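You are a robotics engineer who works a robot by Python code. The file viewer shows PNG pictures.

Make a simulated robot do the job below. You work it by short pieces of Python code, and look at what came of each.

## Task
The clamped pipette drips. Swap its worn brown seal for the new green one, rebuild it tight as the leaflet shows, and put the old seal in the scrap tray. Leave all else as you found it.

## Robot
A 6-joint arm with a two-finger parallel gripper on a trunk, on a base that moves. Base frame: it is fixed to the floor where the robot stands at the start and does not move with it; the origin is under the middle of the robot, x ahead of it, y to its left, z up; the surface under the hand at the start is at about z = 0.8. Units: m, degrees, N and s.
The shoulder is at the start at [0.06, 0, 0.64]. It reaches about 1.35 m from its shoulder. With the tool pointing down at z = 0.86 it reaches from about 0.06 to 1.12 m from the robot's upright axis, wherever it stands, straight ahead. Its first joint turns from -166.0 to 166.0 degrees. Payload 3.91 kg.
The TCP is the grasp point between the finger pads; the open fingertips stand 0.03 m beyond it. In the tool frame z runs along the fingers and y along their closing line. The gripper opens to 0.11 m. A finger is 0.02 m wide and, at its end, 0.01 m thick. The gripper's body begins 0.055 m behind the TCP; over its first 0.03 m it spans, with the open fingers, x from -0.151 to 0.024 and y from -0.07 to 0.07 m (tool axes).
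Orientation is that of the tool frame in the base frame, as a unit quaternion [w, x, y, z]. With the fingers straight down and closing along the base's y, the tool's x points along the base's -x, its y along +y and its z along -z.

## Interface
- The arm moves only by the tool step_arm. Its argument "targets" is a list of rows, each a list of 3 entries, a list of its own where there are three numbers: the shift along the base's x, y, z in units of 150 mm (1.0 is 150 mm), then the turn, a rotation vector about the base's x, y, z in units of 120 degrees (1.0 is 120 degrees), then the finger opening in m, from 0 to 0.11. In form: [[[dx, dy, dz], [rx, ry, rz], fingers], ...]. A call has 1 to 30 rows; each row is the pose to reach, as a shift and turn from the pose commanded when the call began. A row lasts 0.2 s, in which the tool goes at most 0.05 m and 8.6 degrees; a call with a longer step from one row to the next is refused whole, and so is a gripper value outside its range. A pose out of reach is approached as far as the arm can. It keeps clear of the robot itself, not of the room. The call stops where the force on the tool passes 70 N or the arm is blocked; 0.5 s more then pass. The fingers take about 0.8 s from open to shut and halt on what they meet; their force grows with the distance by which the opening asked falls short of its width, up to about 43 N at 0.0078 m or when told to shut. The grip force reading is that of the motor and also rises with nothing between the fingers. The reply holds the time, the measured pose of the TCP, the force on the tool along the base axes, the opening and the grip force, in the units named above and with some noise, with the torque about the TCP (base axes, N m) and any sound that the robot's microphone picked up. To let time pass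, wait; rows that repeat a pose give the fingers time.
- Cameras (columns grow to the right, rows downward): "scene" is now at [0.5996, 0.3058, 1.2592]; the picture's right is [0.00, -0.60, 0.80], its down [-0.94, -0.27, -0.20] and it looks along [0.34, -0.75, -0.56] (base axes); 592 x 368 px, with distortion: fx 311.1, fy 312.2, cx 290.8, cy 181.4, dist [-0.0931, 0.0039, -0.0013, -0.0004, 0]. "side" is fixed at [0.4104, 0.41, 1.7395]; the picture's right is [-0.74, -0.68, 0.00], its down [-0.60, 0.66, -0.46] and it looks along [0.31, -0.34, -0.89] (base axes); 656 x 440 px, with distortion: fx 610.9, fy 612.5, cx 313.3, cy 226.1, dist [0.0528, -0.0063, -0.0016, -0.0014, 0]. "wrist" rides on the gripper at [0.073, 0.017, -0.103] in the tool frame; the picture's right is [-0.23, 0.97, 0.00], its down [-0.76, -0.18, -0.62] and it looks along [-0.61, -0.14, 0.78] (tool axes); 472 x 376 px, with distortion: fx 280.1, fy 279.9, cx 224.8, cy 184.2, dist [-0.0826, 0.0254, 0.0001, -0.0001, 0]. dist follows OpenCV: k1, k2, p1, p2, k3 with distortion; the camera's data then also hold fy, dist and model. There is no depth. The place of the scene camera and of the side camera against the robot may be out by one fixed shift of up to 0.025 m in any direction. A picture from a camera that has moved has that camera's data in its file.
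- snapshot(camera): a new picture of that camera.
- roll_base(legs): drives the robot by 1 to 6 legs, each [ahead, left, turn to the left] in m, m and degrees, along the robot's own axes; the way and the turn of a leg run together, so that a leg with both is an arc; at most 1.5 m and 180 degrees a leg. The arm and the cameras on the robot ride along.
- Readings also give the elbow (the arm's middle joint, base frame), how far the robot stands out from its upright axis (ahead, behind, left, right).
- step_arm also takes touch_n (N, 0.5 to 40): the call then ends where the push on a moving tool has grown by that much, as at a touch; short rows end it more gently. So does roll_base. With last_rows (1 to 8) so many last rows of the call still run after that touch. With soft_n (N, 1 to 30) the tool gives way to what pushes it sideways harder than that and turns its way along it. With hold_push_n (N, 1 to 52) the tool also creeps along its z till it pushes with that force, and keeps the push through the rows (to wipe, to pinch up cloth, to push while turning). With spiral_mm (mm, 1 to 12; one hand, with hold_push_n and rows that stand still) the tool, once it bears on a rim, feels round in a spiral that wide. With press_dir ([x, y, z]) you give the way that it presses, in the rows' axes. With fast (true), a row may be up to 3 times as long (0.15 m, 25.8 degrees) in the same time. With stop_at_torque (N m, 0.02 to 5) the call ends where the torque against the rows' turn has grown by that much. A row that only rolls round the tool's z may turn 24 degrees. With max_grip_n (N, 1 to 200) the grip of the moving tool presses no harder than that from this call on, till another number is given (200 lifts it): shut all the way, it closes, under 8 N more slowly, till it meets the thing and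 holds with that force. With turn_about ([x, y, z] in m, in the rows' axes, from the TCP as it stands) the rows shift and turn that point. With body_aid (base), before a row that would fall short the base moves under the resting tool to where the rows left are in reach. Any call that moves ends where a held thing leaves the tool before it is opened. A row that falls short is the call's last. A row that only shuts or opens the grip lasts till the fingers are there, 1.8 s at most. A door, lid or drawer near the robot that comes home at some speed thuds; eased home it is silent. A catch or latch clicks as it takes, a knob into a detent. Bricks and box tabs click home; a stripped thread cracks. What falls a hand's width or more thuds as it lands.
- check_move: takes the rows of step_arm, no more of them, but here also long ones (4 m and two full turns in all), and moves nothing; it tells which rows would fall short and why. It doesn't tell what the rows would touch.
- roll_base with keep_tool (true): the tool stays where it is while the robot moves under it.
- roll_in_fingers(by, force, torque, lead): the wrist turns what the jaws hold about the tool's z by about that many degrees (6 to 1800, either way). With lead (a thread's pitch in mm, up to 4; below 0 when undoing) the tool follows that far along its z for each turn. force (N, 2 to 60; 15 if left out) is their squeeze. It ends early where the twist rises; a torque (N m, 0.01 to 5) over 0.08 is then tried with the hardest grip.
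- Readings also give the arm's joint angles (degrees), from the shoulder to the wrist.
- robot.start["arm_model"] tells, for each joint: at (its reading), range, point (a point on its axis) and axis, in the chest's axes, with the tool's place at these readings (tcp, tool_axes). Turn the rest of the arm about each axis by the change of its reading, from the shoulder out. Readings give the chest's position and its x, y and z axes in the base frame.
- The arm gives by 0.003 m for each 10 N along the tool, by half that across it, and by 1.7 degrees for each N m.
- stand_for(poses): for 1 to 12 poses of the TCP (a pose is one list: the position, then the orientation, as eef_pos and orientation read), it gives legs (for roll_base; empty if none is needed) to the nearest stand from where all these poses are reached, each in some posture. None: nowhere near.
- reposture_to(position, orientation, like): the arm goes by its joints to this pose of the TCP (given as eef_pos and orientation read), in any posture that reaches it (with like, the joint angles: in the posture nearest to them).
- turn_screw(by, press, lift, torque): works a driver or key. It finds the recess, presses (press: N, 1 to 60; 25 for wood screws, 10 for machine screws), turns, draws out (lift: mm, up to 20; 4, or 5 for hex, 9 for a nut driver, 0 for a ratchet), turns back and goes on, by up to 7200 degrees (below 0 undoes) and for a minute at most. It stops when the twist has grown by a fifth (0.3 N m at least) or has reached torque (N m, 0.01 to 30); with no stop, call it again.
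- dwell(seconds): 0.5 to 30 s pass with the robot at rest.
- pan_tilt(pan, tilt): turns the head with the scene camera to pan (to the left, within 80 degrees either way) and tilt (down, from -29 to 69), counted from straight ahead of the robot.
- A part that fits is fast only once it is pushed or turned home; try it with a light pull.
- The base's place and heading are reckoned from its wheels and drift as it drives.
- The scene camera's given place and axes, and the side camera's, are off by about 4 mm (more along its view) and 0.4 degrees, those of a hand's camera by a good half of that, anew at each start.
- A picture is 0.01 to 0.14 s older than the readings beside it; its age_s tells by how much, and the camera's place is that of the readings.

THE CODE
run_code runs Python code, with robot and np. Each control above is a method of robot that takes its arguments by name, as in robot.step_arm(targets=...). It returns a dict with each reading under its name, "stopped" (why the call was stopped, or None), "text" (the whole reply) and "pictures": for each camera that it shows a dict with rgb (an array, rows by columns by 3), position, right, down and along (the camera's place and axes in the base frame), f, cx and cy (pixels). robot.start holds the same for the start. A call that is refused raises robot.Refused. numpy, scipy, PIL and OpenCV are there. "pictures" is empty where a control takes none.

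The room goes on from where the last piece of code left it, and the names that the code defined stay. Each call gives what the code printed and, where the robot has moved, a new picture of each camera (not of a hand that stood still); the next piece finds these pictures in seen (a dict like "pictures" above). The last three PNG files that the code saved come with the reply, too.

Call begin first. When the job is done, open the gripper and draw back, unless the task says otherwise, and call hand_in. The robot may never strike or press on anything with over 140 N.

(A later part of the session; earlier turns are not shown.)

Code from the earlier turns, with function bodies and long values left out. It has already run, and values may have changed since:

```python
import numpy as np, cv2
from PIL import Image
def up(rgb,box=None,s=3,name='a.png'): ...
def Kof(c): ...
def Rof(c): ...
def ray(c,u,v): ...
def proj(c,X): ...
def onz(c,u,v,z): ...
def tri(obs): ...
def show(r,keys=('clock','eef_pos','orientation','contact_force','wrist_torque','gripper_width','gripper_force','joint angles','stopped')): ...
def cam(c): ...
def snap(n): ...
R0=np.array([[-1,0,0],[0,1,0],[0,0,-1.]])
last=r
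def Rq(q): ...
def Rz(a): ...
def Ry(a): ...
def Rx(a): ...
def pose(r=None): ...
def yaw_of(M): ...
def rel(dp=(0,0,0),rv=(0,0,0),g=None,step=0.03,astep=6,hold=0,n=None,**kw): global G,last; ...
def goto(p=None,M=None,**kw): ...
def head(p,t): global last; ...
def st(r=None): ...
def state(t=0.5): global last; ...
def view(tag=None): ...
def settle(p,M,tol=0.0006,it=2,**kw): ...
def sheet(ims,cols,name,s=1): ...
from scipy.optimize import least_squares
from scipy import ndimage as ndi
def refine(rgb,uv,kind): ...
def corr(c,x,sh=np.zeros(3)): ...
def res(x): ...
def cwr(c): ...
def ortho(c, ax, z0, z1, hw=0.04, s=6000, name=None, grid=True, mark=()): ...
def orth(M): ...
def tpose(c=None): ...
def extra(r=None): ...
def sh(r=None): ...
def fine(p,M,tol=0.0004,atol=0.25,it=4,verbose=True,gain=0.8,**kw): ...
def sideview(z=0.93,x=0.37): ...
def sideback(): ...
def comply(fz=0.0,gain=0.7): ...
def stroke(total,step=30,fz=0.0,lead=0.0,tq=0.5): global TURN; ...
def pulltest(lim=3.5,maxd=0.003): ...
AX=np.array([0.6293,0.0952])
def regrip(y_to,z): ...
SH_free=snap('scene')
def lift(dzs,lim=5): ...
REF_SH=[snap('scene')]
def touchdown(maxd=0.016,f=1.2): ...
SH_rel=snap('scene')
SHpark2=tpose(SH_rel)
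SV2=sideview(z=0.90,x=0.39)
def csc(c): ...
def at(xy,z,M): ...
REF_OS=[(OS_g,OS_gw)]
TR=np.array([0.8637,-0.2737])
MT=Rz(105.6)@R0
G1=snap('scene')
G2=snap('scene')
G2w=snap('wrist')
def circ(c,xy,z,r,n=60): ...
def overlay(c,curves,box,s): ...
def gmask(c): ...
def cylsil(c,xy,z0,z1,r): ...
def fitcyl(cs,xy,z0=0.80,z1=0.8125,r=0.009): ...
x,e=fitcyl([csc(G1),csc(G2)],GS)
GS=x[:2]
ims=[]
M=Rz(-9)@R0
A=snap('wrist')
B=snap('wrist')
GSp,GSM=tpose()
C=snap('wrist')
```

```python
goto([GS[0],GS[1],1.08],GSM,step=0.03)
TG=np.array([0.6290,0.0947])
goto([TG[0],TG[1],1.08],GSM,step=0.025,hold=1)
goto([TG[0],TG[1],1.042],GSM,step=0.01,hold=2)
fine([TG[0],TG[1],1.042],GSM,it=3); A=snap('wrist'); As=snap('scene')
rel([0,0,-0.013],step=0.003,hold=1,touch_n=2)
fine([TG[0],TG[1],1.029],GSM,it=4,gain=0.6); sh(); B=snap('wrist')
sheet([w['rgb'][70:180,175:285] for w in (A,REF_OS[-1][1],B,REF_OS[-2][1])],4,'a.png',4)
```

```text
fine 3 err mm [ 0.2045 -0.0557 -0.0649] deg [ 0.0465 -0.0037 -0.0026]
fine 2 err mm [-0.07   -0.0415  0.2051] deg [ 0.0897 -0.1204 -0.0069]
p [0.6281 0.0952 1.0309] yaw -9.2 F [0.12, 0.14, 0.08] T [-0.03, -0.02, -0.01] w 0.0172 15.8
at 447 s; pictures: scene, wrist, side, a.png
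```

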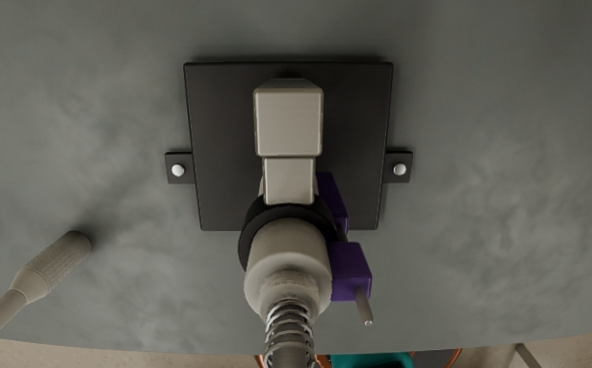

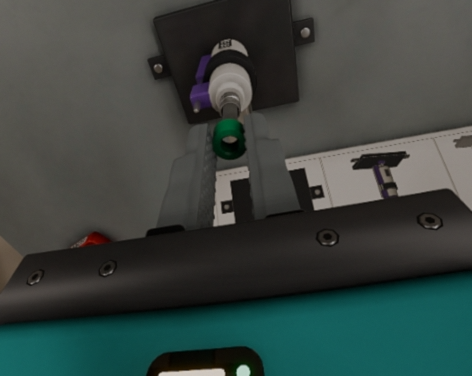

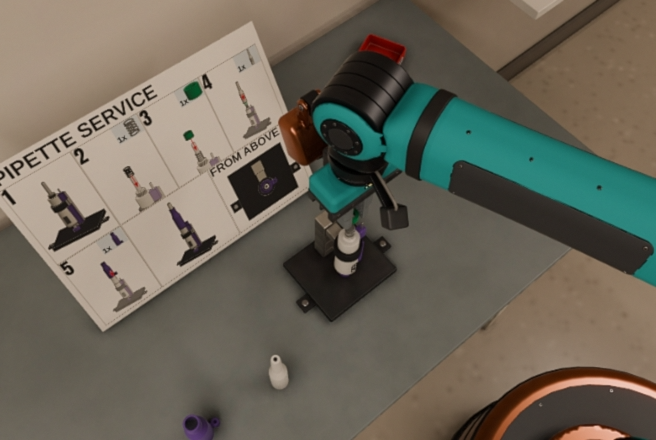

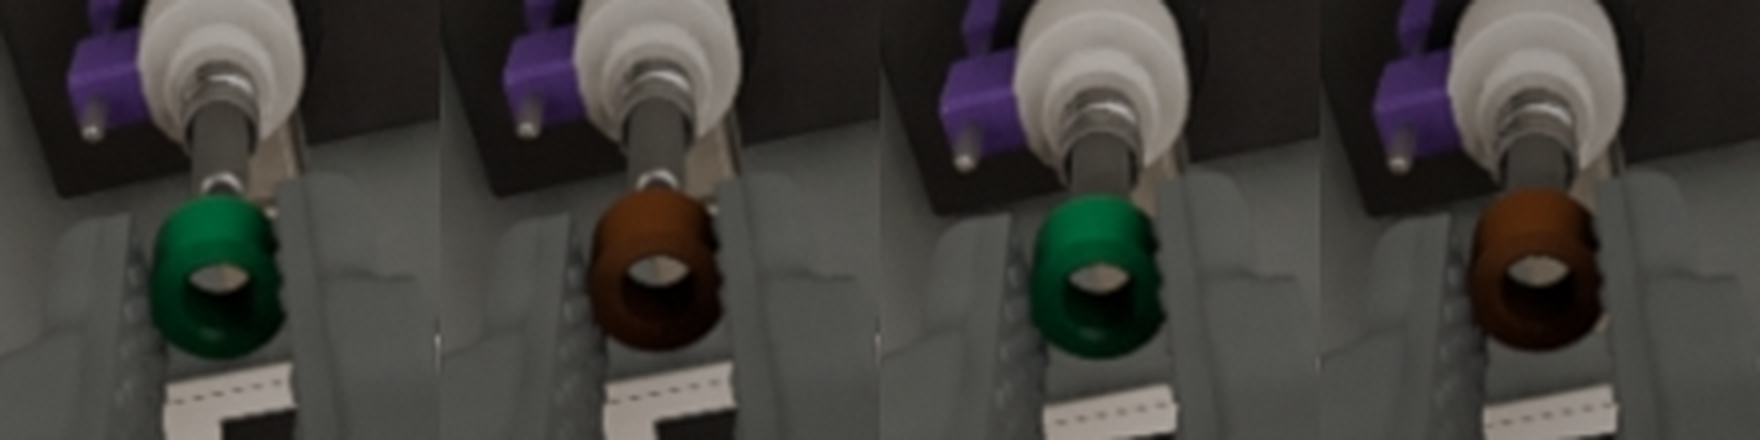

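```python
def descend(zt,dz=0.002,lim=3.0,rot=True):
    p,M=tpose()
    for i in range(40):
        if p[2]<=zt+0.0003: return True
        d=comply(); d[:2]*=(np.linalg.norm(last['mean force'][:2])>0.7); d[2]=-min(dz,max(0.0005,p[2]-zt))
        T=np.array(last['wrist_torque']); rv=np.clip(T*1.7*0.5,-0.3,0.3)*(np.linalg.norm(T[:2])>0.08)*rot; rv[2]=0
        rel(d,rv,step=0.002,hold=3); p,M=tpose()
        print(p,'z',M[:2,2],'F',last['mean force'],'T',last['wrist_torque'],last['gripper_width']); extra()
        if last['stopped'] or last['mean force'][2]>lim: return False
print(descend(1.010,0.0015,2.5))
up(snap('wrist')['rgb'],(160,60,300,200),6,'a.png')
```

```text
[0.6291 0.0948 1.0269] z [-0.0039 -0.0029] F [0.13, -0.04, 0.18] T [-0.03, 0.0, 0.02] 0.0172
[0.6289 0.0945 1.0256] z [-0.0037 -0.0028] F [0.03, -0.02, -0.14] T [-0.02, 0.01, -0.03] 0.0172
[0.6288 0.0942 1.0242] z [-0.0036 -0.0027] F [-0.23, -0.24, -0.03] T [-0.02, -0.01, -0.01] 0.0172
[0.6288 0.0948 1.023 ] z [-0.0037 -0.0027] F [0.17, 0.03, -0.05] T [0.0, 0.01, -0.03] 0.0172
[0.6287 0.0942 1.0208] z [-0.0036 -0.0027] F [0.14, 0.17, 0.17] T [0.0, 0.01, 0.0] 0.0172
[0.6295 0.0941 1.0199] z [-0.004  -0.0013] F [-0.54, 1.24, 0.66] T [0.07, 0.03, -0.02] 0.0172
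[0.6295 0.0947 1.0189] z [-0.0037 -0.0021] F [0.06, 0.7, 0.68] T [0.05, -0.01, 0.0] 0.0172
[0.6289 0.0948 1.0168] z [-0.0008 -0.0012] F [2.95, 1.51, 1.13] T [0.06, -0.1, 0.0] 0.0172
[0.629  0.0948 1.0157] z [-0.0002 -0.    ] F [1.5, 1.85, 0.46] T [0.03, -0.04, 0.02] 0.0172
[0.629  0.0951 1.0134] z [-0.0019 -0.0016] F [0.3, 0.22, -0.01] T [-0.04, -0.03, -0.03] 0.0172
[0.629  0.0949 1.0122] z [-0.0012 -0.0011] F [1.04, 0.03, -0.25] T [-0.03, 0.0, 0.03] 0.0172
[0.629  0.0952 1.011 ] z [-0.0018 -0.0015] F [0.02, -0.13, 0.2] T [-0.02, -0.01, -0.04] 0.0172
[0.629  0.0949 1.0098] z [-0.0012 -0.0011] F [0.34, 0.61, 0.01] T [0.02, -0.01, -0.03] 0.0172
True
at 459 s; pictures: scene, wrist, side, a.png
```

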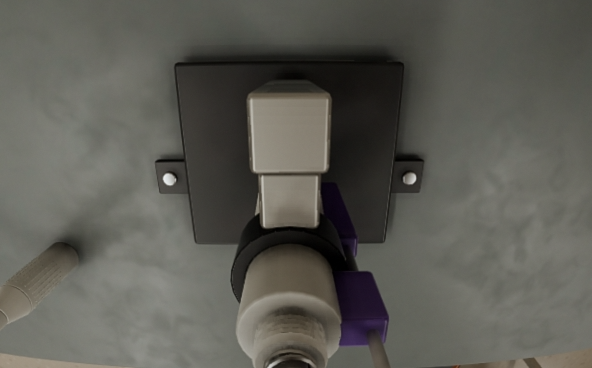

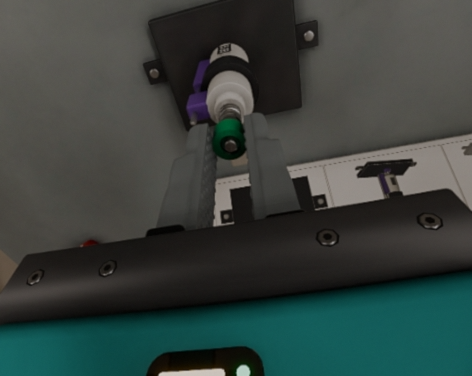

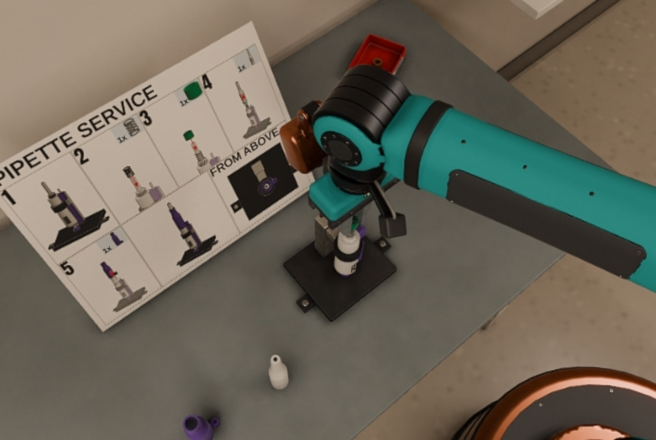

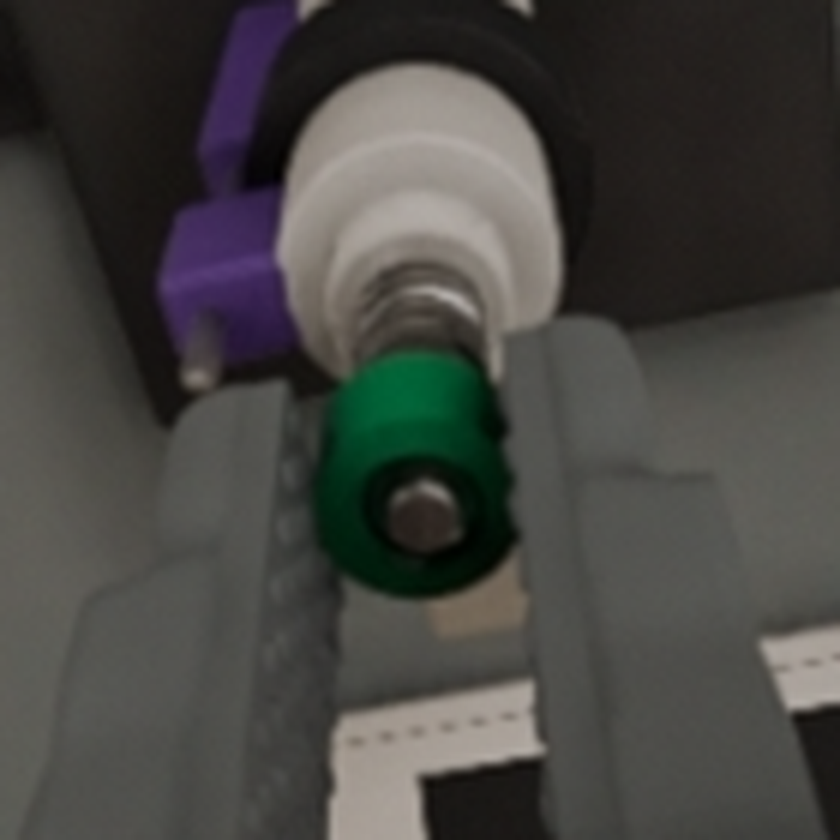

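```python
print(descend(0.9985,0.0012,1.8))
```

```text
[0.629  0.0953 1.0087] z [-0.0017 -0.0015] F [0.08, 0.16, -0.12] T [-0.01, 0.02, -0.03] 0.0172
[0.629  0.0948 1.0075] z [-0.0012 -0.0012] F [0.54, 0.44, 0.29] T [-0.02, 0.01, 0.02] 0.0172
[0.629  0.0948 1.0065] z [-0.0007 -0.0006] F [1.01, 1.52, 0.38] T [-0.01, -0.04, -0.01] 0.0172
[0.629  0.0951 1.0053] z [-0.0017 -0.0015] F [-0.19, 0.04, -0.15] T [0.0, -0.02, -0.03] 0.0172
[0.629  0.0947 1.0041] z [-0.0012 -0.0012] F [0.03, 0.53, 0.14] T [0.02, 0.02, -0.02] 0.0172
[0.6296 0.0947 1.003 ] z [-0.0024 -0.0001] F [-0.88, 1.75, 0.44] T [0.05, 0.04, 0.0] 0.0172
[0.6297 0.0951 1.0008] z [-0.0016 -0.0015] F [-0.23, -0.03, -0.21] T [0.0, 0.03, 0.02] 0.0172
[0.6295 0.0947 0.9997] z [-0.0013 -0.0013] F [0.01, 0.06, 0.14] T [0.0, -0.03, -0.01] 0.0172
[0.6295 0.0949 0.9997] z [-0.0011 -0.0025] F [0.07, -0.94, 2.67] T [-0.06, 0.03, -0.02] 0.0172
False
at 467 s; pictures: scene, wrist, side
```

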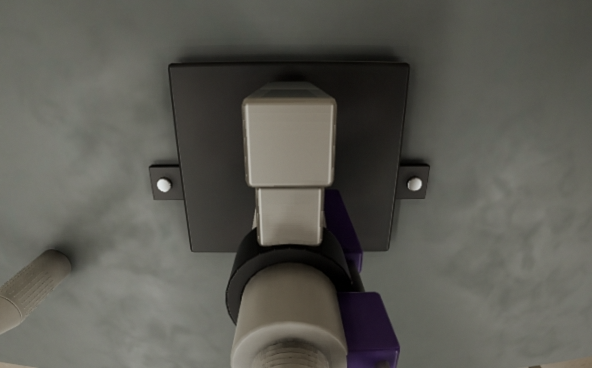

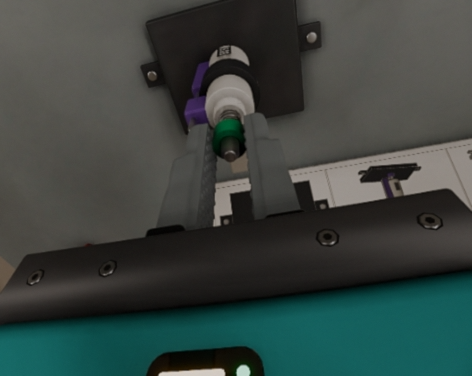

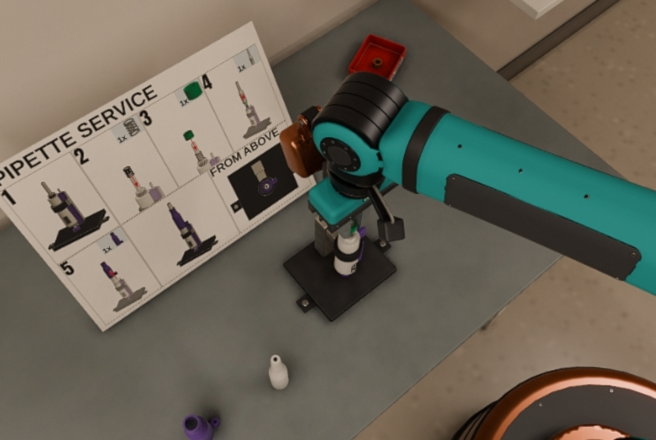

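```python
rel([0,0,0.0005],hold=2)
for g in (0.021,0.036): rel(g=g,hold=1)
rel([0,0,0.05],step=0.008); rel([0,0,0.11])
SV3=sideview(z=0.90,x=0.39)
a=ortho(csc(SV2),AX,0.92,1.01,s=9000,hw=0.035); b=ortho(csc(SV3),AX,0.92,1.01,s=9000,hw=0.035)
sheet([a,b],2,'a.png')
```

```text
at 482 s; pictures: scene, wrist, side, a.png
```

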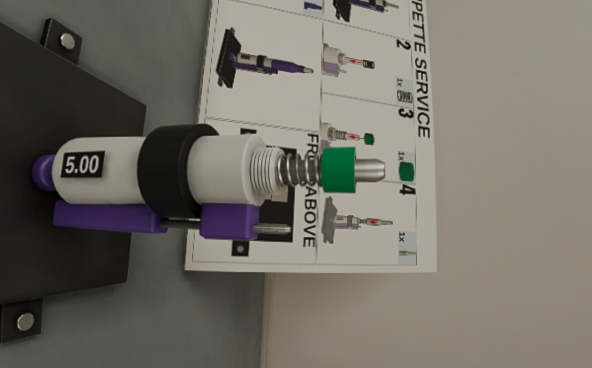

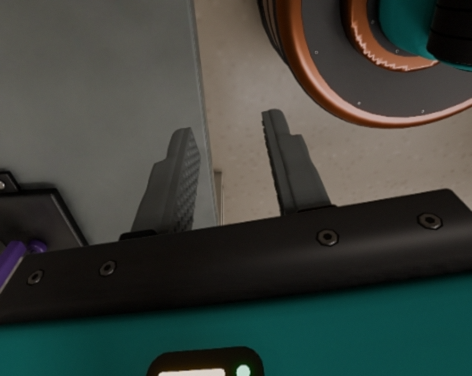

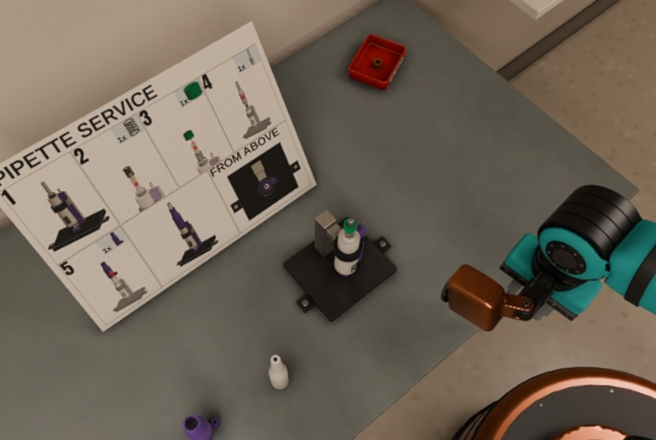

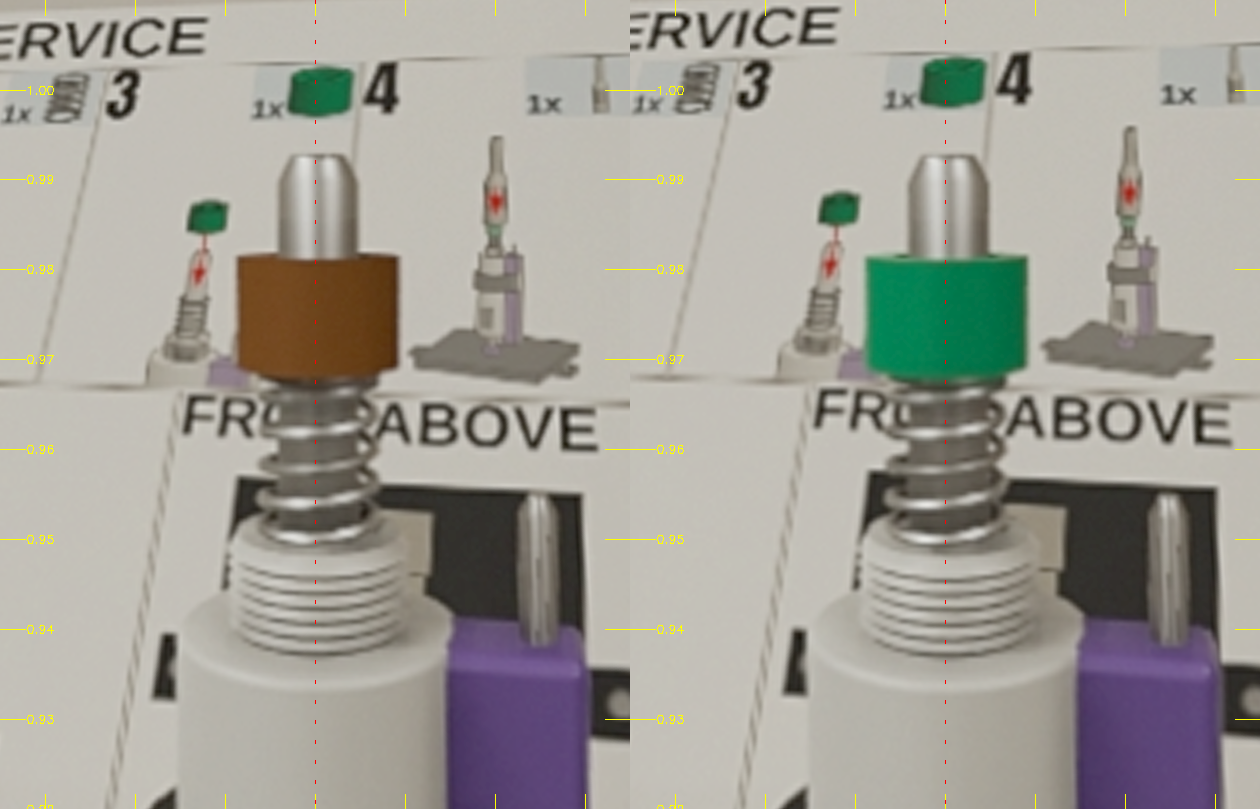

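```python
sideback()
p,M=SHpark2
goto([0.52,0.20,1.15],Rz(120)@R0,g=0.045,astep=8)
goto([p[0],p[1],1.02],M,hold=1)
fine([p[0],p[1],0.985],M,it=2); A=snap('scene')
rel([0,0,p[2]+0.0003-0.985],step=0.008,hold=1,touch_n=3)
fine(p+[0,0,0.0003],M,it=4,gain=0.6); sh(); B=snap('scene')
sheet([A['rgb'],B['rgb'],SH_rel['rgb'],(np.abs(B['rgb'].astype(int)-SH_rel['rgb'])*3).clip(0,255).astype(np.uint8)],2,'a.png',1.3)
```

```text
fine 2 err mm [-0.6273  0.242  -0.376 ] deg [ 0.1821 -0.1589 -0.2128]
fine 4 err mm [0.2096 0.2467 0.2258] deg [-0.0834  0.0408  0.2868]
p [0.5895 0.29   0.908 ] yaw 139.9 F [0.07, 0.03, 0.21] T [0.03, 0.0, -0.03] w 0.0445 0.0
at 504 s; pictures: scene, wrist, side, a.png
```

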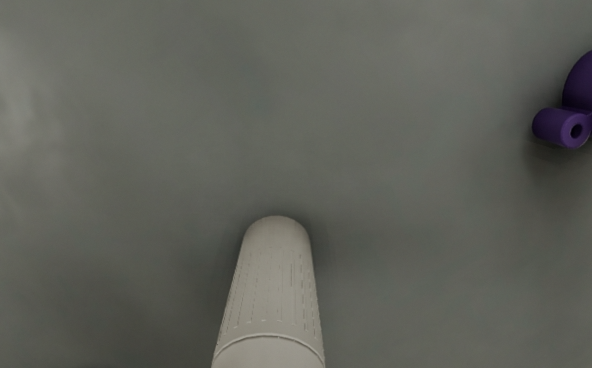

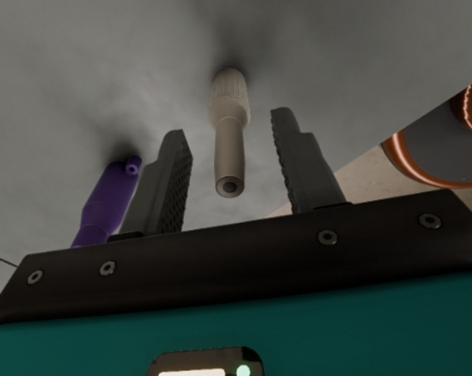

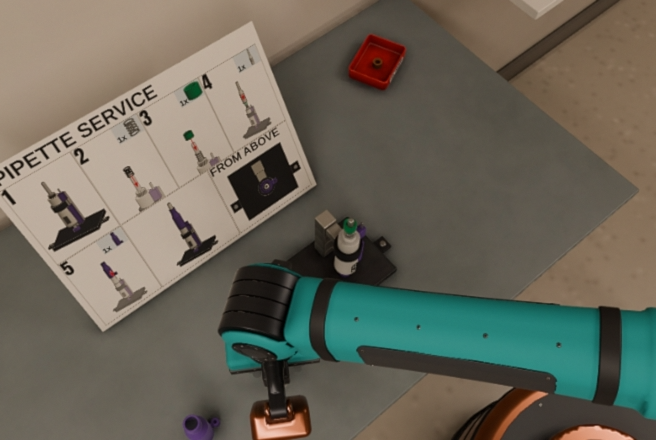

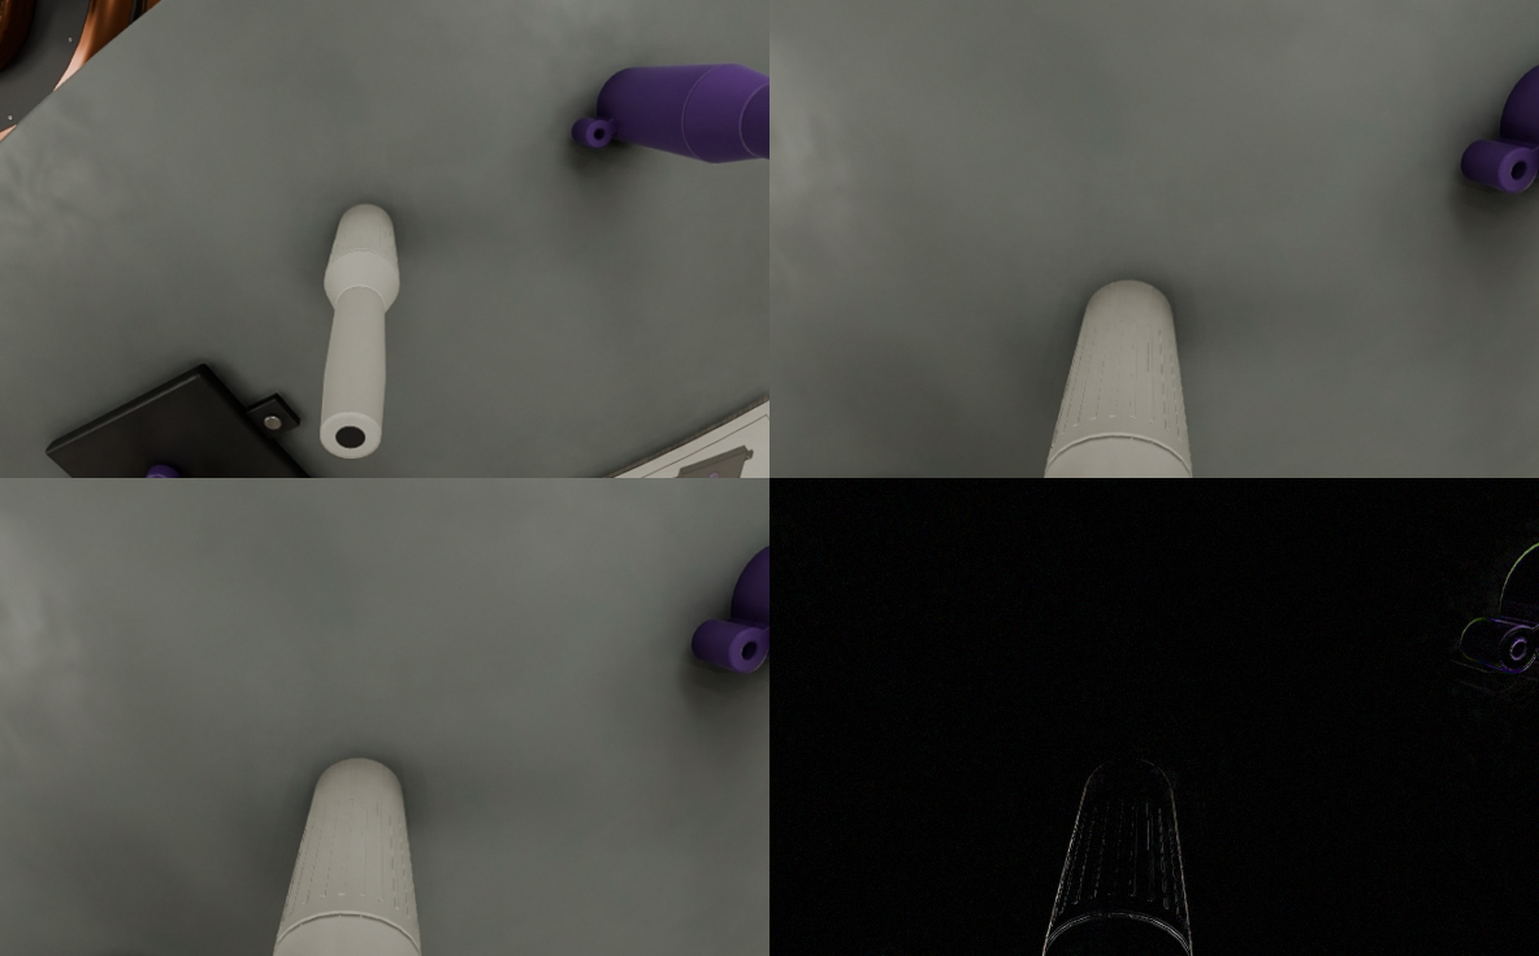

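```python
rel(g=0.021,hold=1); rel(g=0.0,hold=3,max_grip_n=200); state(0.7); sh()
SH2p,SH2M=tpose(); print(SH2p,SH2M[:,2])
rel([0,0,0.02],step=0.004); rel([0,0,0.22],step=0.025)
pr,Mr=tpose(REF_SH[-1]); print(pr,Mr[:,2])
goto([pr[0],pr[1],1.15],Mr,step=0.02,hold=1)
rel([0,0,pr[2]-1.15],step=0.005,hold=1,touch_n=2)
fine(pr,Mr,it=4,gain=0.6); B=snap('scene'); Bw=snap('wrist')
A=REF_SH[-1]
sheet([i[130:368,180:380] for i in (A['rgb'],B['rgb'],(np.abs(B['rgb'].astype(int)-A['rgb'])*3).clip(0,255).astype(np.uint8))],3,'a.png',3)
```

```text
p [0.5892 0.2901 0.9077] yaw 140.1 F [-0.33, 0.15, 0.79] T [0.02, -0.02, 0.0] w 0.0129 42.8
[0.5901 0.2901 0.908 ] [-0.0001 -0.0009 -1.    ]
[0.6299 0.096  1.1294] [ 0.004   0.0005 -1.    ]
fine 3 err mm [ 0.2589 -0.1005 -0.279 ] deg [ 0.2345  0.0011 -0.0539]
at 520 s; pictures: scene, wrist, side, a.png
```

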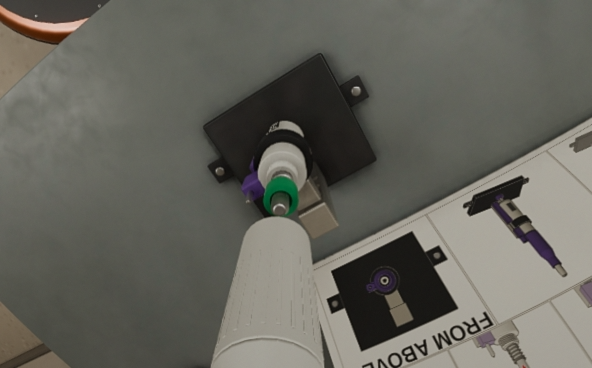

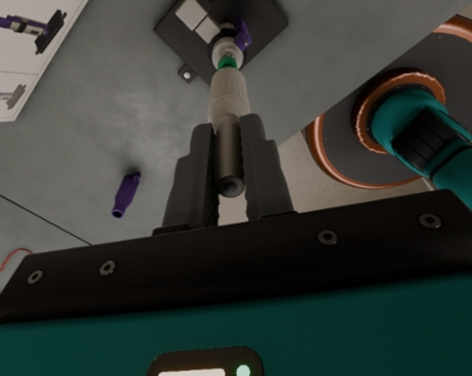

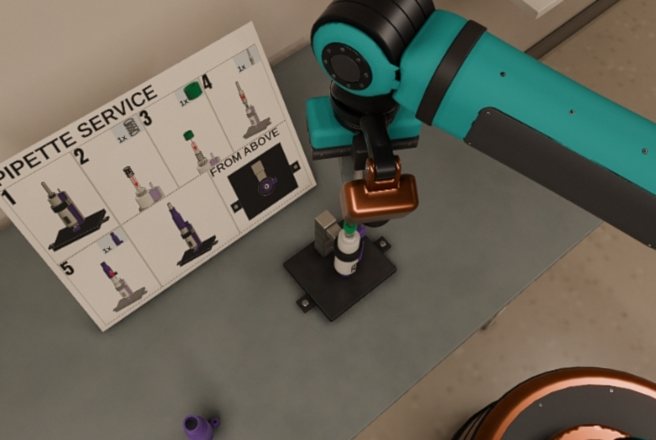

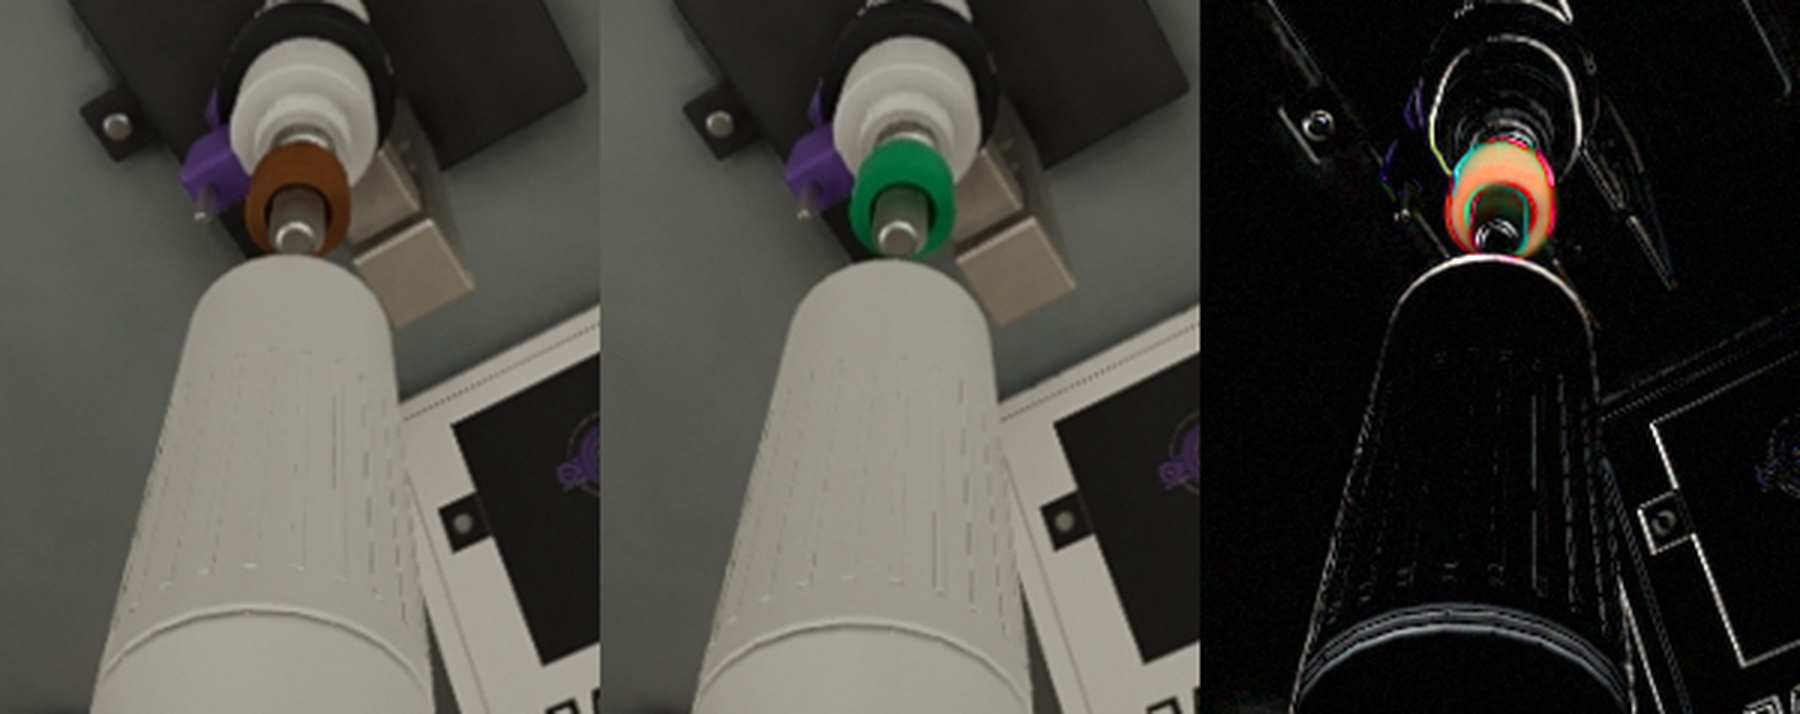

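```python
TS=np.array([0.6296,0.0961])
rel([0,0,-0.03],step=0.004,hold=1,touch_n=2)
fine([TS[0],TS[1],1.094],SH2M,it=4,gain=0.6,touch_n=2); state(); sh()
B=snap('scene')
ok=descend(1.080,0.002,2.0); print(ok)
C=snap('scene')
sheet([i[130:300,200:360] for i in (REF_SH[2]['rgb'],B['rgb'],REF_SH[1]['rgb'],C['rgb'])],4,'a.png',3)
```

```text
fine 4 err mm [ 0.1496 -0.0073 -0.4014] deg [-0.1496  0.1209  0.2368]
p [0.6287 0.0952 1.0935] yaw 139.9 F [0.09, -0.07, -0.31] T [0.01, -0.02, 0.0] w 0.0129 43.1
[0.6295 0.0961 1.0924] z [0.0022 0.0016] F [0.38, -0.29, 0.1] T [-0.04, 0.01, -0.01] 0.0129
[0.6293 0.0952 1.0902] z [0.0022 0.0018] F [0.04, -0.06, -0.09] T [-0.02, 0.01, 0.01] 0.0129
[0.6297 0.095  1.0889] z [0.002  0.0017] F [-0.11, 0.22, -0.22] T [0.0, 0.06, 0.02] 0.0129
[0.6292 0.0954 1.0866] z [0.002  0.0017] F [-0.14, -0.2, -0.34] T [0.01, -0.02, 0.01] 0.0129
[0.6296 0.095  1.0843] z [0.0019 0.0017] F [0.2, -0.08, -0.56] T [-0.01, 0.02, -0.03] 0.0129
[0.6294 0.0958 1.0822] z [0.0018 0.0016] F [-0.34, -0.61, -0.57] T [0.0, 0.0, 0.0] 0.0129
[0.6298 0.0953 1.0798] z [0.0019 0.0017] F [0.17, -0.17, -0.3] T [0.03, -0.02, 0.0] 0.0129
True
at 535 s; pictures: scene, wrist, side, a.png
```

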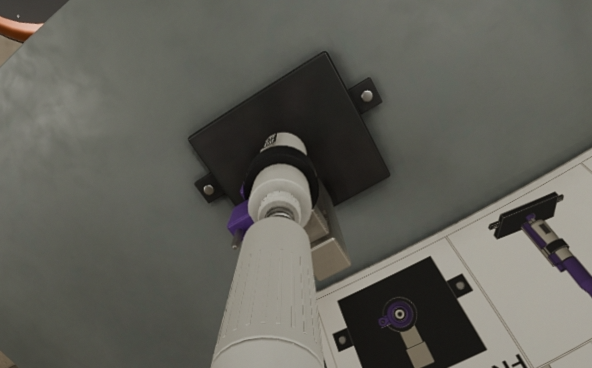

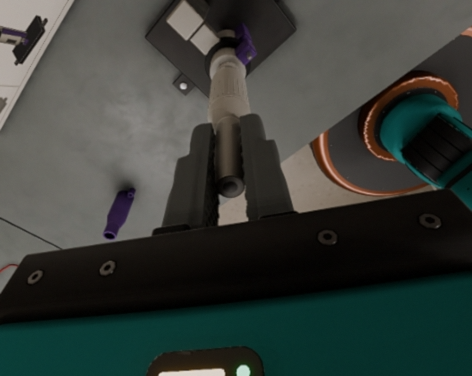

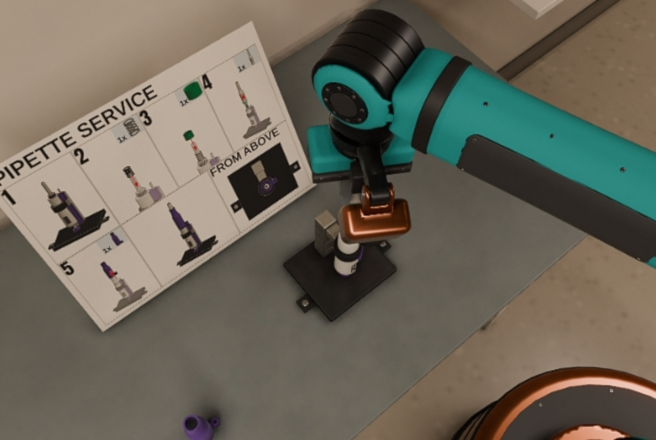

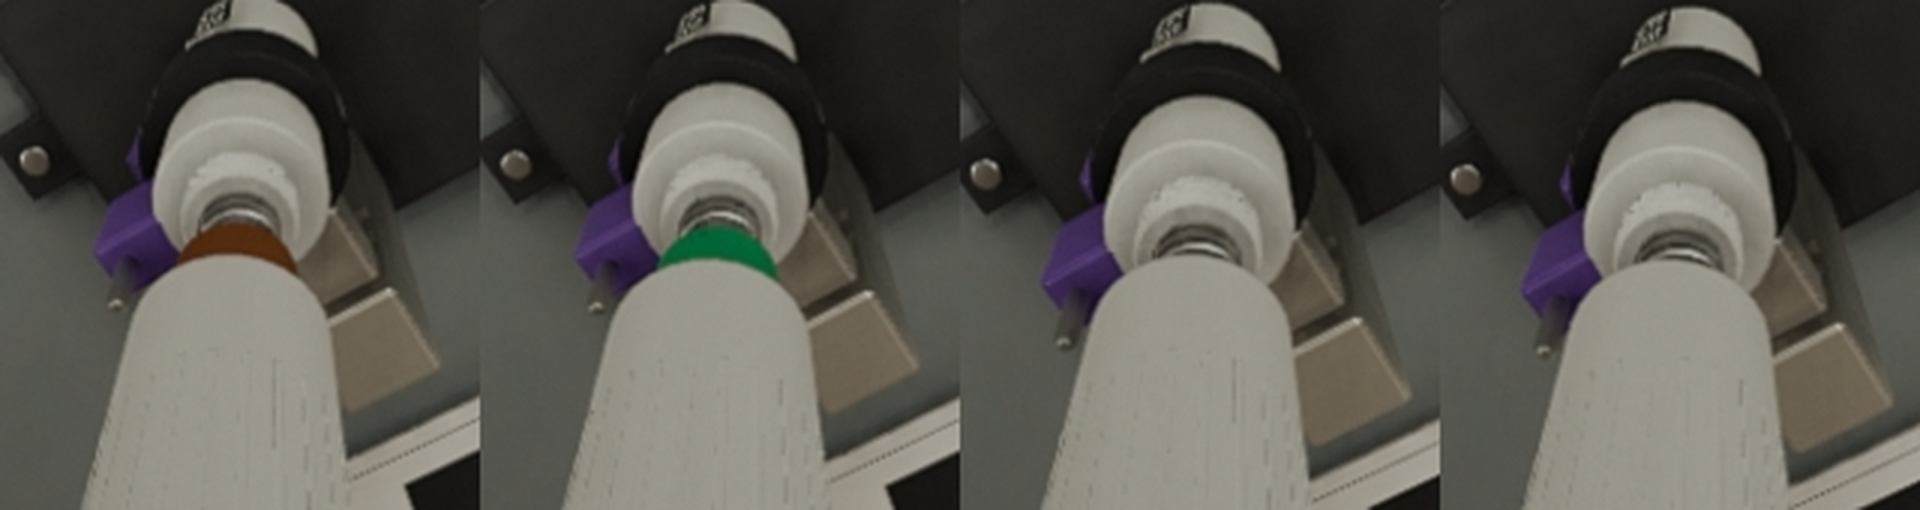

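```python
rel([0,0,-0.017],step=0.002,hold=2,touch_n=2.5); sh()
fine([TS[0],TS[1],1.062],SH2M,it=3,gain=0.6,touch_n=2.5); state(); sh()
ok=descend(1.050,0.001,3.0); print(ok)
C=snap('scene')
sheet([i[130:300,200:360] for i in (SH_free['rgb'],C['rgb'])],2,'a.png',4)
```

```text
p [0.6293 0.0945 1.0632] yaw 139.9 F [-0.08, -0.01, -0.46] T [0.0, -0.01, -0.02] w 0.0129 43.0
fine 3 err mm [ 0.3845  0.1365 -0.0603] deg [-0.1278  0.0575 -0.2621]
p [0.629  0.0963 1.0621] yaw 140.5 F [0.0, -0.16, 0.32] T [0.0, 0.01, -0.01] w 0.0129 43.0
[0.6289 0.0963 1.0609] z [0.001  0.0013] F [0.55, -0.18, -0.05] T [-0.05, -0.02, 0.02] 0.0129
[0.6292 0.0966 1.0599] z [0.0012 0.0013] F [0.12, 0.06, -0.4] T [-0.01, -0.02, 0.02] 0.0129
[0.6293 0.0964 1.0594] z [0.001  0.0013] F [-0.26, 0.14, 0.15] T [0.01, 0.01, 0.02] 0.0129
[0.6294 0.0962 1.0581] z [0.0011 0.0013] F [0.16, -0.15, -0.21] T [0.0, -0.02, -0.01] 0.0129
[0.629  0.0964 1.0568] z [0.0011 0.0013] F [0.0, 0.12, -0.12] T [-0.01, -0.01, 0.01] 0.0129
[0.629  0.0964 1.0568] z [0.0009 0.0013] F [-0.1, 0.06, -0.21] T [0.01, -0.02, -0.01] 0.0129
[0.6295 0.096  1.0556] z [0.001  0.0013] F [-0.26, 0.14, -0.07] T [0.01, 0.01, 0.01] 0.0129
[0.6297 0.0968 1.0543] z [0.0006 0.0001] F [-0.4, -0.3, -0.34] T [-0.06, 0.05, -0.04] 0.0129
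[0.6292 0.0963 1.0529] z [0.0026 0.0018] F [2.06, -0.26, -0.34] T [0.03, -0.04, 0.0] 0.0129
[0.6292 0.0963 1.0529] z [0.0028 0.0017] F [2.57, -0.57, 2.71] T [0.01, -0.06, -0.01] 0.0129
[0.6294 0.0962 1.0529] z [0.0015 0.0029] F [0.39, 0.67, 4.76] T [0.05, 0.02, 0.01] 0.0129
False
at 553 s; pictures: scene, wrist, side, a.png
```

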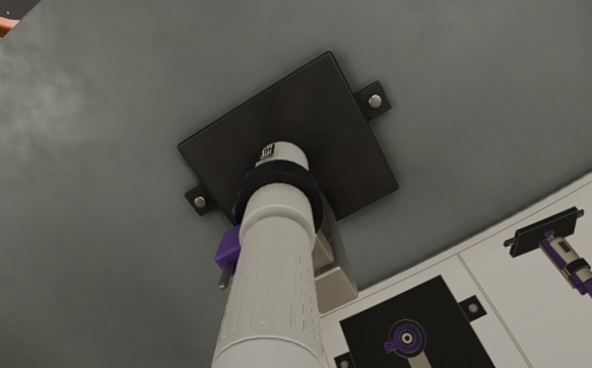

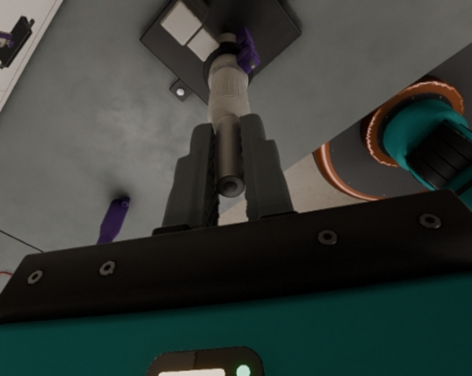

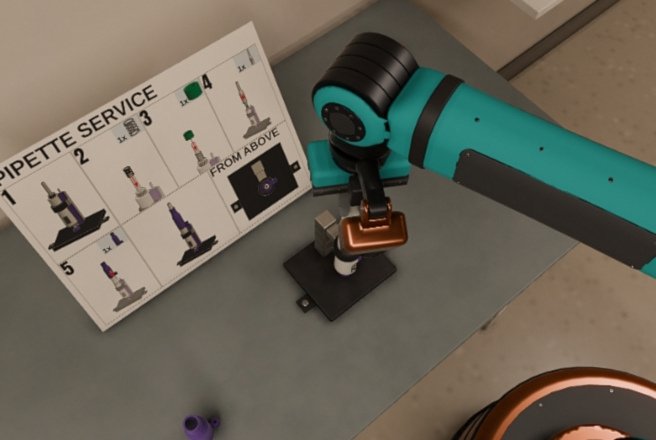

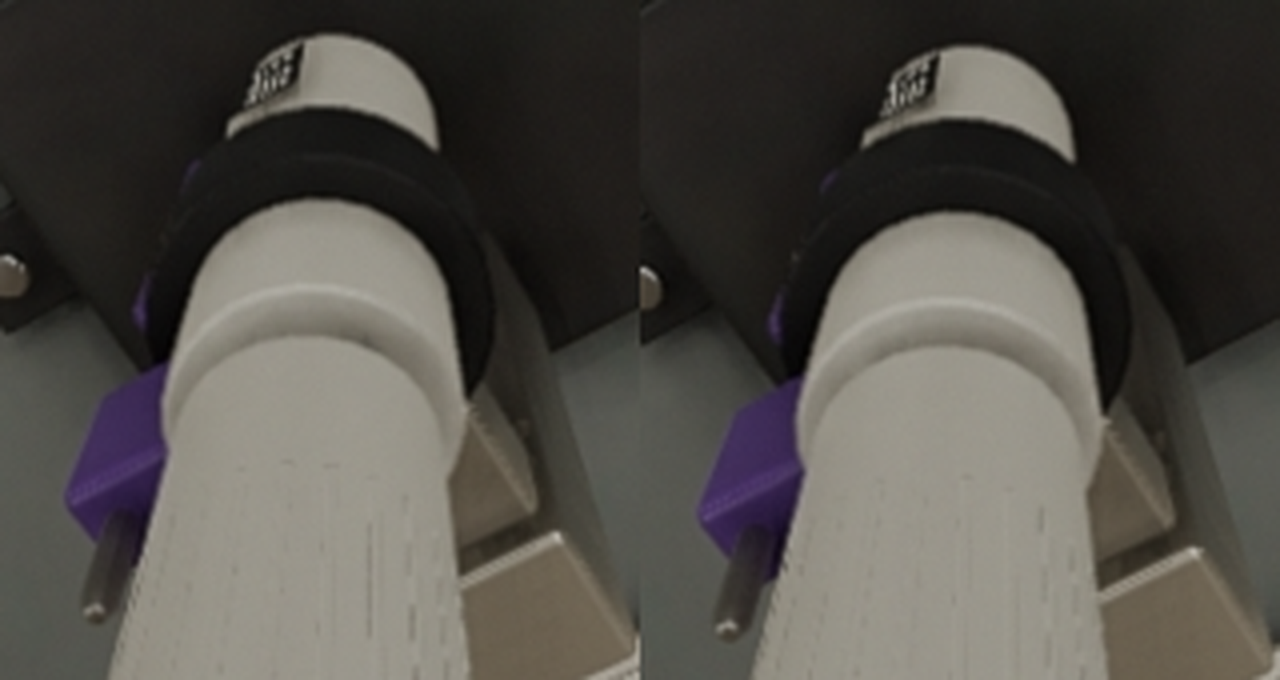

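```python
TURN=0.0
stroke(-60,step=15,fz=4.0,lead=0.0015,tq=0.15)
if not last['stopped']: stroke(-210,step=30,fz=3.0,lead=0.0015,tq=0.15)
```

```text
-15 [0.6298 0.0961 1.0529] yaw 125 z [-0.0001  0.0017] F [-2.19, 0.28, 5.1] T [0.01, -0.04, 0.01] 0.0129
  -30 [0.6299 0.0959 1.0528] yaw 110 z [0.0008 0.0019] F [-0.82, 0.91, 5.29] T [-0.01, -0.03, 0.04] 0.0129
  -45 [0.63   0.0958 1.0528] yaw 95 z [0.0017 0.0014] F [2.56, 0.85, 5.2] T [0.05, -0.29, 0.05] 0.0129
  -60 [0.6303 0.0956 1.0527] yaw 80 z [0.001  0.0003] F [0.52, -0.61, 2.67] T [-0.03, -0.07, -0.01] 0.0129
  -90 [0.6303 0.0949 1.0525] yaw 50 z [0.0009 0.0018] F [0.8, -0.17, 3.0] T [-0.15, -0.24, 0.01] 0.0129
 -120 [0.6299 0.0947 1.0525] yaw 20 z [ 0.0022 -0.0008] F [0.37, -1.19, 1.37] T [-0.07, -0.08, -0.01] 0.0129
 -150 [0.6297 0.0942 1.0523] yaw -10 z [0.0001 0.0003] F [-0.58, -0.8, 3.08] T [-0.28, -0.24, 0.05] 0.0129
 -180 [0.6292 0.0943 1.0522] yaw -40 z [-0.0013 -0.0009] F [-0.73, -2.15, 3.2] T [-0.16, -0.16, 0.0] 0.0129
 -210 [0.6287 0.0943 1.0521] yaw -70 z [-0.0013  0.0016] F [0.39, 0.15, 3.34] T [-0.19, -0.08, 0.05] 0.0129
 -240 [0.6283 0.095  1.052 ] yaw -100 z [-0.0008  0.0003] F [0.17, -0.72, 3.35] T [0.02, -0.02, 0.0] 0.0129
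 -270 [0.6282 0.0955 1.0518] yaw -130 z [-0.0006  0.0006] F [-1.85, 0.68, 3.08] T [0.18, 0.17, 0.03] 0.0129
at 568 s; pictures: scene, wrist, side
```

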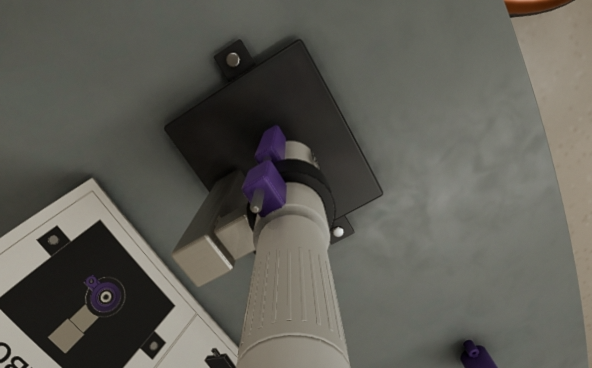

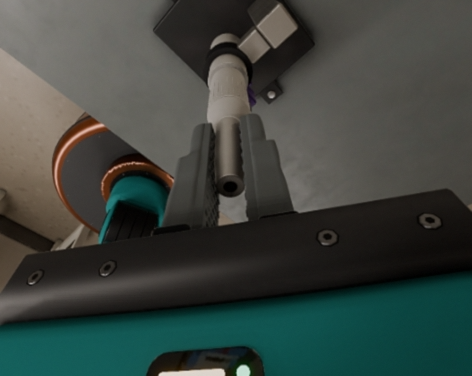

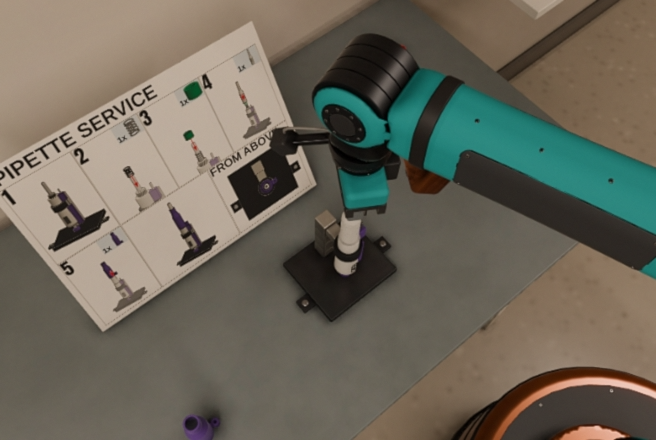

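```python
for z in (1.0517,1.0505):
    regrip(150,z)
    stroke(-300,step=30,fz=1.5,lead=0.0015,tq=0.15)
    if last['stopped']: break
```

```text
fine 3 err mm [-0.5312 -0.2017 -0.0525] deg [ 0.3157 -0.0052  0.061 ]
p [0.6294 0.096  1.0509] yaw 150.1 F [0.76, -0.68, 0.39] T [0.09, -0.09, 0.02] w 0.0132 43.2
 -300 [0.6303 0.0957 1.0515] yaw 120 z [-0.0011 -0.0045] F [-2.1, -4.09, 2.46] T [-0.04, -0.06, 0.06] 0.0132
 -330 [0.6304 0.0952 1.0514] yaw 90 z [-0.0032 -0.0029] F [-5.41, -1.42, 0.56] T [0.05, -0.05, 0.0] 0.0132
 -360 [0.6302 0.0949 1.0513] yaw 60 z [-0.0039 -0.0028] F [-3.06, -1.85, 0.37] T [0.0, -0.09, 0.0] 0.0131
 -390 [0.6298 0.0944 1.0511] yaw 30 z [-0.0047 -0.0007] F [-2.81, 0.82, 3.16] T [0.0, -0.05, 0.04] 0.0131
 -420 [0.6293 0.0944 1.051 ] yaw 0 z [-0.0044  0.0003] F [-1.17, -0.25, 1.48] T [-0.03, -0.03, 0.01] 0.0131
 -450 [0.6288 0.0944 1.0508] yaw -30 z [-0.0028  0.0025] F [0.93, 1.17, 0.74] T [-0.01, -0.04, 0.01] 0.0131
 -480 [0.6284 0.0949 1.0507] yaw -60 z [-0.0017  0.0025] F [1.63, -0.5, 0.51] T [0.01, 0.0, 0.0] 0.0131
 -510 [0.6283 0.0954 1.0506] yaw -90 z [-0.0007  0.0029] F [0.59, -0.2, 2.98] T [-0.02, -0.02, 0.03] 0.0131
 -540 [0.6285 0.0958 1.0504] yaw -120 z [0.0013 0.0035] F [1.13, -0.26, 2.77] T [0.04, -0.07, 0.01] 0.0131
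 -570 [0.6289 0.096  1.0504] yaw -150 z [0.0016 0.0036] F [0.22, 0.31, 0.57] T [0.01, -0.05, 0.0] 0.0131
fine 3 err mm [ 0.3541 -0.7351 -0.2523] deg [ 0.1356 -0.3844  0.0653]
p [0.6289 0.0957 1.0517] yaw 150.0 F [0.51, -0.79, 0.83] T [0.07, -0.1, 0.02] w 0.0129 42.9
 -600 [0.63   0.0958 1.0504] yaw 120 z [-0.003   0.0016] F [1.2, -1.15, 0.24] T [0.0, -0.05, 0.02] 0.0129
 -630 [0.6302 0.0953 1.0503] yaw 90 z [-0.0015  0.0027] F [0.29, -0.19, 0.27] T [-0.01, 0.02, 0.02] 0.0129
 -660 [0.6299 0.0948 1.0501] yaw 60 z [0.0019 0.0032] F [1.44, 0.21, 0.68] T [0.02, -0.05, 0.06] 0.0129
 -690 [0.6297 0.0945 1.05  ] yaw 30 z [0.0028 0.0024] F [1.71, -0.65, 0.54] T [-0.2, -0.2, 0.05] 0.0129
 -720 [0.6293 0.0944 1.0499] yaw 0 z [ 0.0022 -0.0001] F [0.14, -0.22, 0.99] T [-0.06, 0.01, 0.02] 0.0129
 -750 [0.629  0.0943 1.0498] yaw -30 z [ 0.0007 -0.001 ] F [-3.93, 1.39, 0.66] T [-0.05, -0.01, 0.0] 0.0129
 -780 [0.6287 0.0947 1.0497] yaw -60 z [-0.0001 -0.0017] F [-1.37, 0.77, 3.07] T [0.01, 0.01, 0.0] 0.0129
 -810 [0.6284 0.0953 1.0495] yaw -90 z [-0.001  -0.0027] F [-0.11, 0.13, 2.93] T [-0.04, 0.02, 0.03] 0.0129
 -840 [0.6284 0.0958 1.0494] yaw -120 z [-0.0011 -0.0029] F [0.51, -1.24, 0.98] T [0.06, 0.23, 0.02] 0.0129
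 -870 [0.6289 0.0959 1.0492] yaw -150 z [-0.0037 -0.0002] F [-1.09, 0.78, 0.26] T [0.08, 0.03, 0.0] 0.0129
at 627 s; pictures: scene, wrist, side
```

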